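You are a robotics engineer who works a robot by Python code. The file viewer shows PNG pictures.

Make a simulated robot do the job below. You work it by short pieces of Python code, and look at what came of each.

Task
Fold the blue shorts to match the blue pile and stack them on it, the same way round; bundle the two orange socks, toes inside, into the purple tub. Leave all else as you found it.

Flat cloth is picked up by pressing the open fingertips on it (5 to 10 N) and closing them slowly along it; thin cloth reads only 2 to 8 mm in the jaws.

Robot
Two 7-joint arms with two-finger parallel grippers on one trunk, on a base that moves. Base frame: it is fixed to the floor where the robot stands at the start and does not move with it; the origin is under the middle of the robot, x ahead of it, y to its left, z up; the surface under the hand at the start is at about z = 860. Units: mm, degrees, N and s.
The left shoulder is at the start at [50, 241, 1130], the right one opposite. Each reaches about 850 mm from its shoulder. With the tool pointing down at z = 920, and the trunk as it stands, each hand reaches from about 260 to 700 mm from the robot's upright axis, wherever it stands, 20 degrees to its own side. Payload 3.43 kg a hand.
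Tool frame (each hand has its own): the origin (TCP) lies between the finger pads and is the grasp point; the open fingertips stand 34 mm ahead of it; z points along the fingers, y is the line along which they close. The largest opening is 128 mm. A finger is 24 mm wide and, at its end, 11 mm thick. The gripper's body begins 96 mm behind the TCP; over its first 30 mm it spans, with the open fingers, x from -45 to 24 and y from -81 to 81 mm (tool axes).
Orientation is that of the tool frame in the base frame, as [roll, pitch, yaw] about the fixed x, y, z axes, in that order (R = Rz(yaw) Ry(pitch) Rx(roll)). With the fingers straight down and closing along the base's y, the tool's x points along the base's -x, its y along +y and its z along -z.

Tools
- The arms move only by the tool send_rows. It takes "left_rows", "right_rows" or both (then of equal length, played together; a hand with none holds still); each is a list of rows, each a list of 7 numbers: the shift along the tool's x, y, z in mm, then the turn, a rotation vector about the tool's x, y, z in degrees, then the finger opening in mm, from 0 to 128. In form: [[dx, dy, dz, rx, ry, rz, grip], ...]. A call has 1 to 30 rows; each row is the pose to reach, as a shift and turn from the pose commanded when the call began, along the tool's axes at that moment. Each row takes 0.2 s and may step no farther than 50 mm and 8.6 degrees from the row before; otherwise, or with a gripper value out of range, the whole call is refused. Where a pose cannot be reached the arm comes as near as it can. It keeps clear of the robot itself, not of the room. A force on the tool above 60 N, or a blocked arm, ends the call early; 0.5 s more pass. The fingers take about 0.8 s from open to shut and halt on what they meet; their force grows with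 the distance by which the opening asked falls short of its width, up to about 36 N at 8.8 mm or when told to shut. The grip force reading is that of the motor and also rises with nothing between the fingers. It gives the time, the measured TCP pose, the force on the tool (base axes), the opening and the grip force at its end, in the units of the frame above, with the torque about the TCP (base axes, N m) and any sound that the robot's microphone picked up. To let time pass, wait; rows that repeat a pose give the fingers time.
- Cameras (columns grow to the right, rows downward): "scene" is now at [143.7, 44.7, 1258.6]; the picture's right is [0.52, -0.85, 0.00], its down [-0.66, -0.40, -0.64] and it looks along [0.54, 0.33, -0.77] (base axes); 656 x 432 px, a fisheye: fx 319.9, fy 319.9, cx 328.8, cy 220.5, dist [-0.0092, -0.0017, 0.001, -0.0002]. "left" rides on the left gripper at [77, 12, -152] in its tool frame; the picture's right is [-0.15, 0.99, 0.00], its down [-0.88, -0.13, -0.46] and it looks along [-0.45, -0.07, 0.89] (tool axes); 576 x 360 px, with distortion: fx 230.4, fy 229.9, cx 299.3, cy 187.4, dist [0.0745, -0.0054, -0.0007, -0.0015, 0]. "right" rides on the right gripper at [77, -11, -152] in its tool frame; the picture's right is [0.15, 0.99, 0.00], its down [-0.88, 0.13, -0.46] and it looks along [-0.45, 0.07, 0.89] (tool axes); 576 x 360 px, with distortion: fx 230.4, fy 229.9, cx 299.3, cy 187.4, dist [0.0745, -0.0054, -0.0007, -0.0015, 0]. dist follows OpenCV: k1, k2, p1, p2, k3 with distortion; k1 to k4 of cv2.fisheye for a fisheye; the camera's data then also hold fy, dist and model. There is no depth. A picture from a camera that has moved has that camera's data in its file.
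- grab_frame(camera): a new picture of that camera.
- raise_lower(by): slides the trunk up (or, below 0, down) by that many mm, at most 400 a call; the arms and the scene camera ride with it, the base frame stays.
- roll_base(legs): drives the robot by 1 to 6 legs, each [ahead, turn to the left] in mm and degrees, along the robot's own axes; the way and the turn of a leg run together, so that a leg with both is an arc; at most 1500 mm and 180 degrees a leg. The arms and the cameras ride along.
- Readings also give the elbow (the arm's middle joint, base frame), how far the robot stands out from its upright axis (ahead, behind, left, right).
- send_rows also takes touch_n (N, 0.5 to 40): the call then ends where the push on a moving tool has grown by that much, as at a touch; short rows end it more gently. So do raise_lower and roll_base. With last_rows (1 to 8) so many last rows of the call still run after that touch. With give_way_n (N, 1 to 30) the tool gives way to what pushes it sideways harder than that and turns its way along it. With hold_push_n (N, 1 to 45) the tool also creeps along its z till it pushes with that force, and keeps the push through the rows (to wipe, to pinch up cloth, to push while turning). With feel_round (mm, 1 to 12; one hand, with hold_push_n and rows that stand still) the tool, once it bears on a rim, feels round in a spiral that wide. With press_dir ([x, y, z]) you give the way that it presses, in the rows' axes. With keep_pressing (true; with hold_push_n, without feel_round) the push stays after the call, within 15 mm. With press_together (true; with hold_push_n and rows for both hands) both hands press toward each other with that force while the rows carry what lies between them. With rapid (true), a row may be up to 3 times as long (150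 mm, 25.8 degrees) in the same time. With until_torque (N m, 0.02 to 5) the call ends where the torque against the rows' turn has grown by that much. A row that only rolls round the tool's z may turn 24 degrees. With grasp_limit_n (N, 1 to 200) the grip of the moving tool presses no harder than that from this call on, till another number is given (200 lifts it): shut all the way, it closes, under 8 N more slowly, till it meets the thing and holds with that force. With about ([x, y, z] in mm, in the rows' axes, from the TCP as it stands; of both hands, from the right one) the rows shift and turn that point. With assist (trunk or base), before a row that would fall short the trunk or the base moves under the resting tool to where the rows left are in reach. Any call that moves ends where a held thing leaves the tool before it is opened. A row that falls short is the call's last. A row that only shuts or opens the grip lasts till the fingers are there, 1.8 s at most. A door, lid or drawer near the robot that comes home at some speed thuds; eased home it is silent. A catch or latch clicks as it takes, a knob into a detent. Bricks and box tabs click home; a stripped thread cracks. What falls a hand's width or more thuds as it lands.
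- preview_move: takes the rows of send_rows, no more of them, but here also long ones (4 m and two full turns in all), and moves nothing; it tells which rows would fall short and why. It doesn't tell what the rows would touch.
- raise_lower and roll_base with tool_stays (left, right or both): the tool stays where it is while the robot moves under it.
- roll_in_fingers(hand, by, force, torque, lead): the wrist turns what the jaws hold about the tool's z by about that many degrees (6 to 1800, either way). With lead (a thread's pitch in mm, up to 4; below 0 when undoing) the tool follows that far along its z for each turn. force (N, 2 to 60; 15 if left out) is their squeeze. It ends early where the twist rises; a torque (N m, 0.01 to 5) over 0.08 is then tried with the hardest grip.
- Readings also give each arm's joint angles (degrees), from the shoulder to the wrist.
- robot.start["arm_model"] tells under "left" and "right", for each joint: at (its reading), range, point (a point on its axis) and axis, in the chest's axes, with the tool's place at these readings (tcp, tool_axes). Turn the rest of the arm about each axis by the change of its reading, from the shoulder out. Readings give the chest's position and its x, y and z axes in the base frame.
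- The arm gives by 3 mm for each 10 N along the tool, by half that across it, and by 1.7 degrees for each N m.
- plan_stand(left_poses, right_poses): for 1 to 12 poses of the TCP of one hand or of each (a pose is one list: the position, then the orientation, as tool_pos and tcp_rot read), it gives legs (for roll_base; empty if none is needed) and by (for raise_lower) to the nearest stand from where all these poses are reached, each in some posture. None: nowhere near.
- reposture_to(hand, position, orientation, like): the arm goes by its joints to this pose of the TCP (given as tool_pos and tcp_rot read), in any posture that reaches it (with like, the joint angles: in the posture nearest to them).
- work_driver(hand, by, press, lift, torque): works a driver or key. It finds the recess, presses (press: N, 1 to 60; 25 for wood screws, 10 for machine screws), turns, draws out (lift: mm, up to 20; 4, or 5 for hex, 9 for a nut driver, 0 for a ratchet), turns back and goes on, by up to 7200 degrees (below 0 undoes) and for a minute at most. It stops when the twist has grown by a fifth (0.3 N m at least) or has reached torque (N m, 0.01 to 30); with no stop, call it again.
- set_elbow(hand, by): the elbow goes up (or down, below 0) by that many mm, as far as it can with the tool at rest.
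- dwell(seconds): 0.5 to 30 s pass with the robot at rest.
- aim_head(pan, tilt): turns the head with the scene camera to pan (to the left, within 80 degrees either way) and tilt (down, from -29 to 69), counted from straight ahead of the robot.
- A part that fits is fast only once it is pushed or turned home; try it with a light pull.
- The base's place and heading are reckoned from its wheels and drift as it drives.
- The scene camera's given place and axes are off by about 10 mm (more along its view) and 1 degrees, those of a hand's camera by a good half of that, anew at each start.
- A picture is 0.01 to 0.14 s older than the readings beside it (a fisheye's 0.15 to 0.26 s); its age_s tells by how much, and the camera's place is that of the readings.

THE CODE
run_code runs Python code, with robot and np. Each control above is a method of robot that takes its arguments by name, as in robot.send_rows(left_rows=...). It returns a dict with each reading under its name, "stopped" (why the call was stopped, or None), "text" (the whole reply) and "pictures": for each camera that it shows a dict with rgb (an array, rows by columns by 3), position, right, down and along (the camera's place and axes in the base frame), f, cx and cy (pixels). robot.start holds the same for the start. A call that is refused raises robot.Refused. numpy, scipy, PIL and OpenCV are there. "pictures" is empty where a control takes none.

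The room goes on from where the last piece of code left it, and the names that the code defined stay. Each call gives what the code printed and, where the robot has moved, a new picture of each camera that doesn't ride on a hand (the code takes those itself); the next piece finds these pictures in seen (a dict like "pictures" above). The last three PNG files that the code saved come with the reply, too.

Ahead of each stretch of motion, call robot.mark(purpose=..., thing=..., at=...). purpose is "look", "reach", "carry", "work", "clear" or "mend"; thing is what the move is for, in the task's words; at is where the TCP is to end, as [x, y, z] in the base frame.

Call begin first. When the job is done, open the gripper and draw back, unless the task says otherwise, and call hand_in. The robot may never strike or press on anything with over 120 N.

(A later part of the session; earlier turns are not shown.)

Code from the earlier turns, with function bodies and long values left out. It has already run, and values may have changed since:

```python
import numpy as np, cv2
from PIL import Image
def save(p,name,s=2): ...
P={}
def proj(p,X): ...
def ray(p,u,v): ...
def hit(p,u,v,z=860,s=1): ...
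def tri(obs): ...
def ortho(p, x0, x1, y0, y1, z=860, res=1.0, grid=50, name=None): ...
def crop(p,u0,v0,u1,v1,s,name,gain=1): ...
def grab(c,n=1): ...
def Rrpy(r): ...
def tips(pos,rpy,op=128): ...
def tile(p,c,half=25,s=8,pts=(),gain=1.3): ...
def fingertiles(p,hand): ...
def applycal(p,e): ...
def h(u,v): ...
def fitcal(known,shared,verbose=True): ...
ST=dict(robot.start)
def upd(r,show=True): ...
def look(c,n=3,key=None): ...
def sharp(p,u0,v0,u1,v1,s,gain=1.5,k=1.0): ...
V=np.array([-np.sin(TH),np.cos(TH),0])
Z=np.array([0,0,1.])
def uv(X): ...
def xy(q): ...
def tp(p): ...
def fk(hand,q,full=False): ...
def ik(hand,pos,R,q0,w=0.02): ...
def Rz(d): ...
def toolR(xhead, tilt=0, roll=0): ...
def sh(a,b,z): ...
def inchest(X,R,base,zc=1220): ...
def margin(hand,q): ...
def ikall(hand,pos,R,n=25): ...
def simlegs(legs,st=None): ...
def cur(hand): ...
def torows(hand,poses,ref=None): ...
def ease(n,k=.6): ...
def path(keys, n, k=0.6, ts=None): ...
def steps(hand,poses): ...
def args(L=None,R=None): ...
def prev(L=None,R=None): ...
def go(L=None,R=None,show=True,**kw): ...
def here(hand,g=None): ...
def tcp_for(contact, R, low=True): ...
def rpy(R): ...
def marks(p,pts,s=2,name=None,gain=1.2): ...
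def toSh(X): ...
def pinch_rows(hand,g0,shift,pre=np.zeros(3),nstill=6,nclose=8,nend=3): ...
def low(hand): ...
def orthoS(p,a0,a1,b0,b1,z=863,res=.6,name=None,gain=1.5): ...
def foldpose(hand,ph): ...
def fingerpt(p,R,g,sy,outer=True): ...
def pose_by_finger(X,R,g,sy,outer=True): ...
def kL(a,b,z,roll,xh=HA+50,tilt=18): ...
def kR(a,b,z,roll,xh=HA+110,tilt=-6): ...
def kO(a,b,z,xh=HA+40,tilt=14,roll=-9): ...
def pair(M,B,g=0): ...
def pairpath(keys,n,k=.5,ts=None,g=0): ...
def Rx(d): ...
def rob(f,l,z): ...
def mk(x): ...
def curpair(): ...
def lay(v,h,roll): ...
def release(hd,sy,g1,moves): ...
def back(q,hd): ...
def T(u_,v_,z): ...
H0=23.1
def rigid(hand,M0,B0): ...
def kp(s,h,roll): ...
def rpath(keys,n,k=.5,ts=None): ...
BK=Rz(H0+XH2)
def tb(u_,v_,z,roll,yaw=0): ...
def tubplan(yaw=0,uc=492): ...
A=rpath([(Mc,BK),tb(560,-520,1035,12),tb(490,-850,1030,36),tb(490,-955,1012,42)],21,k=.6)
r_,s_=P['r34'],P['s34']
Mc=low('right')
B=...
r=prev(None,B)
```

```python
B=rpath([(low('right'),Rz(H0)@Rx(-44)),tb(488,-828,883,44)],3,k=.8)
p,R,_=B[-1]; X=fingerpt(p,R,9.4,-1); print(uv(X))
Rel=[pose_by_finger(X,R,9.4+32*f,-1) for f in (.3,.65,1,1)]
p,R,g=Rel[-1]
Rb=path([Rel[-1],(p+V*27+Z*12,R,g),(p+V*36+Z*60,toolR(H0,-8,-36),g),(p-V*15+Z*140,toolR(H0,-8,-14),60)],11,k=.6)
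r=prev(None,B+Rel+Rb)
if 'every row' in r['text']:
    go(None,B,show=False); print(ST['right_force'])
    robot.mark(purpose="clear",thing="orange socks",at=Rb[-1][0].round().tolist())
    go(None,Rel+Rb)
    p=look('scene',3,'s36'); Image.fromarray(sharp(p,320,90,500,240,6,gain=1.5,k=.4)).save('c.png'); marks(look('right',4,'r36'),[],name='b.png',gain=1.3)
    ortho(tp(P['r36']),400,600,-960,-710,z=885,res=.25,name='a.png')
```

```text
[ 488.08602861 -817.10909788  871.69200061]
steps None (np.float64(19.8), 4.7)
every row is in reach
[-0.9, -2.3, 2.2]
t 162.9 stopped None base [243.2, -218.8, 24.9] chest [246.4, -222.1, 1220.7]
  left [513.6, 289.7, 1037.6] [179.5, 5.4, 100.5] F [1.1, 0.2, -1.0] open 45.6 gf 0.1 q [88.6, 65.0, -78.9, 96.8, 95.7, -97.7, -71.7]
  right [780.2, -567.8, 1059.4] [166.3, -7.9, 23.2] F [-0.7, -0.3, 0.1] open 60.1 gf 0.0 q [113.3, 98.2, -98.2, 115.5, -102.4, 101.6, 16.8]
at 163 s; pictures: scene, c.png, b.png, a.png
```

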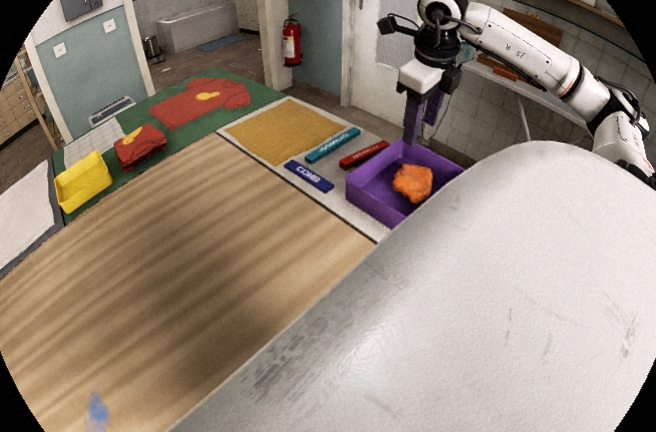

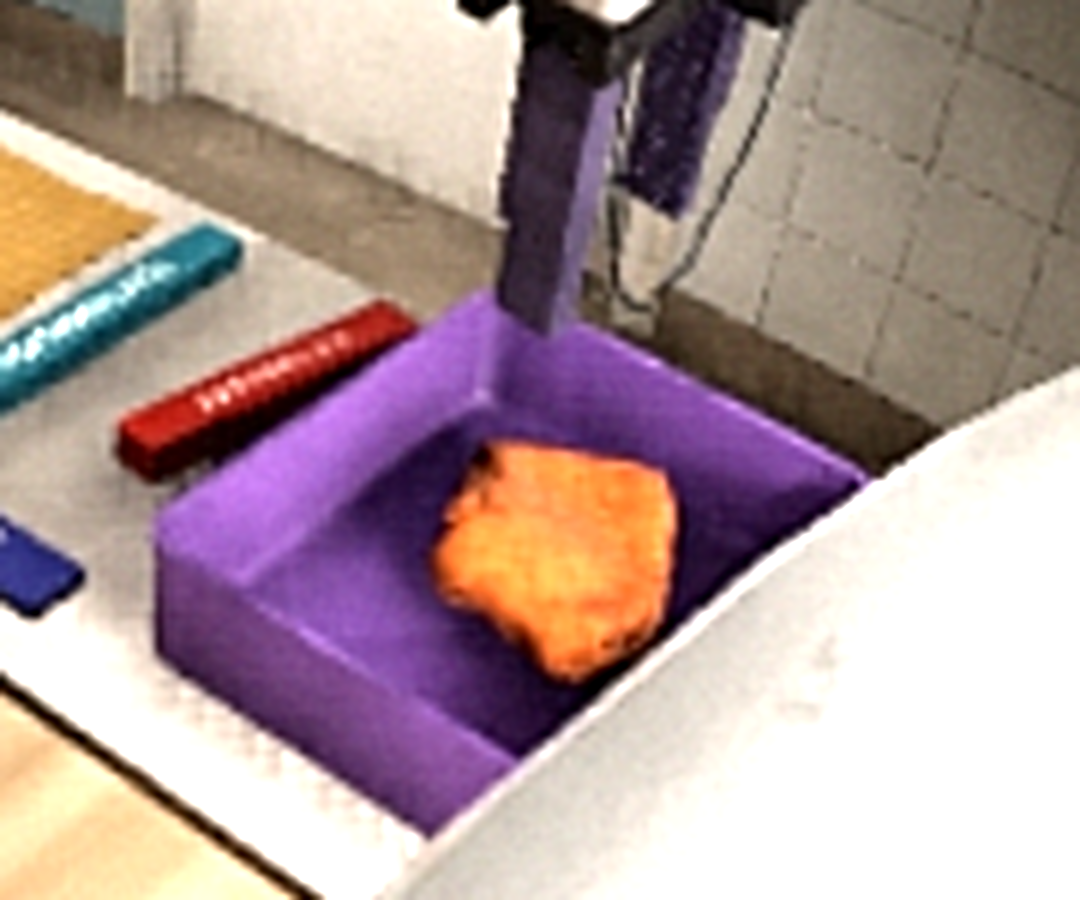

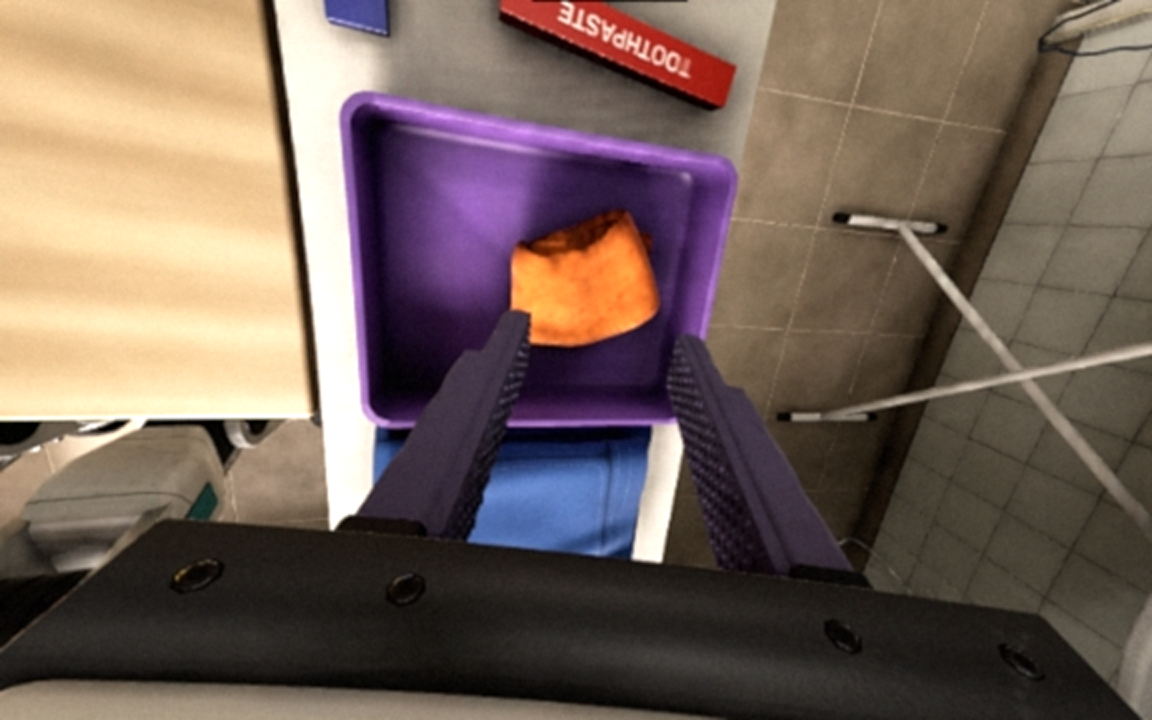

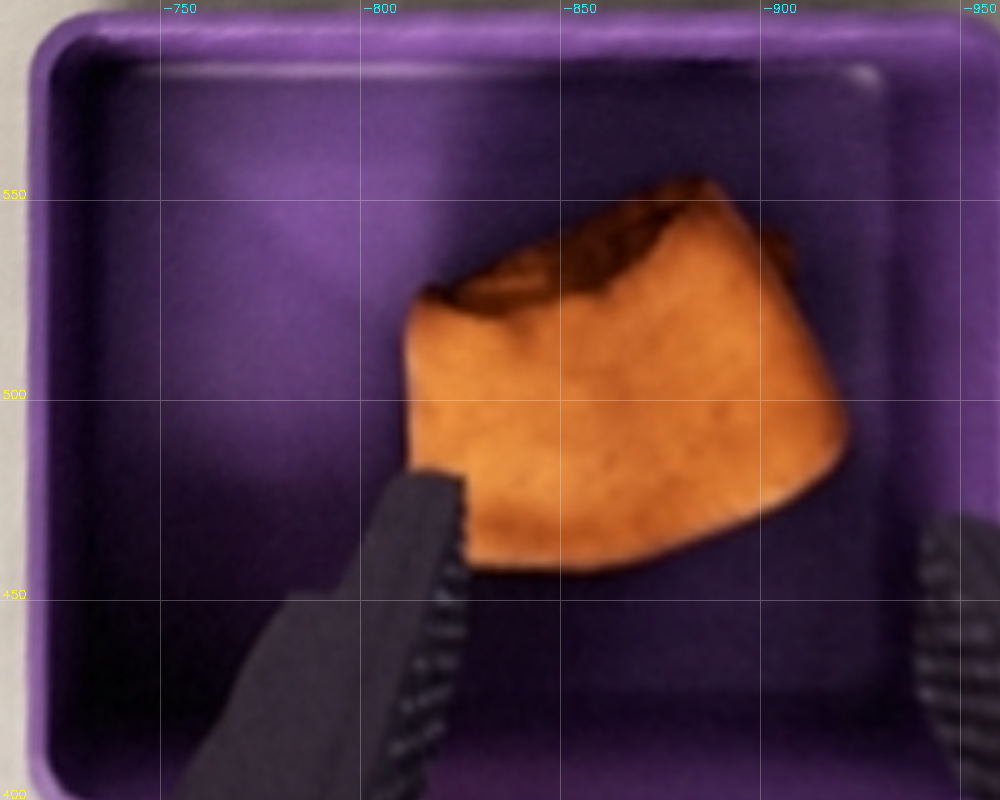

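```python
upd(robot.dwell(seconds=3),False)
r37=look('right',6,'r37'); s37=look('scene',4,'s37')
d=np.abs(r37['rgb'].astype(float)-P['r36']['rgb'])[95:180,245:340]; print('change',d.mean(),np.percentile(d,99.5))
Image.fromarray(sharp(r37,235,85,345,185,9,gain=2.0,k=.6)).save('a.png')
def sc(u_,v_): return (s37,u_+320*6,v_+90*6,6)
for n,o in dict(farcorner=[(r37,627,211,2),sc(490,440)],heelcorner=[(r37,659,303,2),sc(672,470)],nearcorner=[(r37,514,250,2),sc(432,555)]).items():
    X,e=tri(o); print(n,uv(X).round(1),e)
```

```text
change 4.733622291021672 17.0
farcorner [ 554.8 -886.5  888.5] [0.4, 0.4]
heelcorner [ 492.8 -921.7  889.4] [2.4, 2.4]
nearcorner [ 525.5 -810.3  893.9] [2.9, 2.9]
at 166 s; pictures: scene, a.png
```

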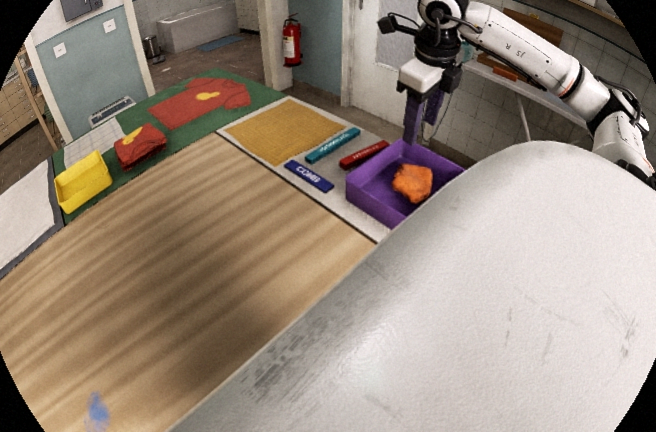

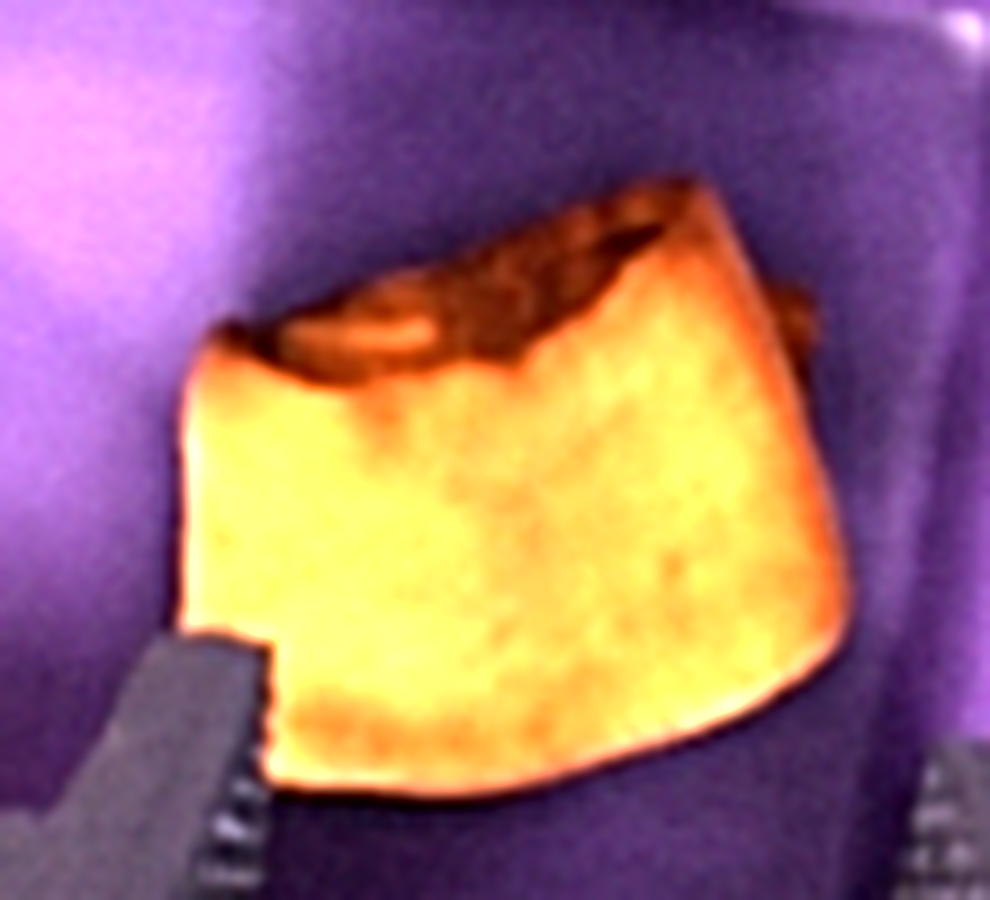

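```python
p,R=cur('right')
Rb=path([(p,R,60),(T(450,-680,1110),toolR(H0,-8,-6),110)],8,k=.9)
r=prev(None,Rb)
if 'every row' in r['text']:
    robot.mark(purpose="clear",thing="purple tub",at=Rb[-1][0].round().tolist())
    go(None,Rb)
    marks(look('right',4,'r38'),[],name='b.png',gain=1.1)
```

```text
steps None (np.float64(30.1), 1.5)
every row is in reach
t 168.0 stopped None base [243.2, -218.8, 24.9] chest [246.4, -222.0, 1220.7]
  left [513.6, 289.7, 1037.5] [179.5, 5.4, 100.4] F [1.0, 0.7, -0.7] open 45.6 gf 0.0 q [88.6, 65.0, -78.9, 96.8, 95.7, -97.7, -71.7]
  right [681.1, -449.2, 1109.3] [173.7, -8.1, 23.0] F [-0.8, -1.4, 0.3] open 110.2 gf 0.1 q [116.1, 90.7, -87.1, 133.7, -80.1, 109.9, 45.2]
at 168 s; pictures: scene, b.png
```

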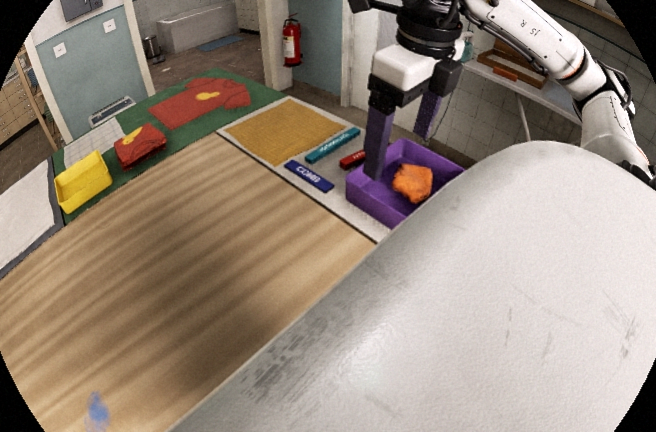

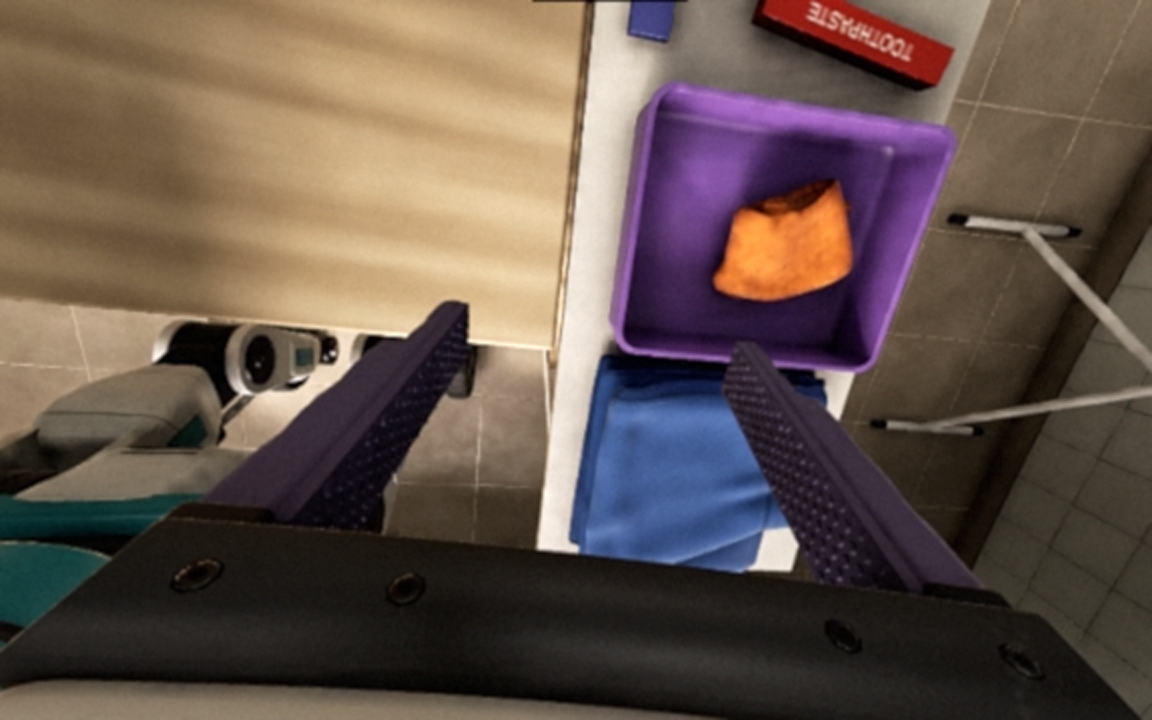

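Request:
hand_in()

```text
Handed in.
```

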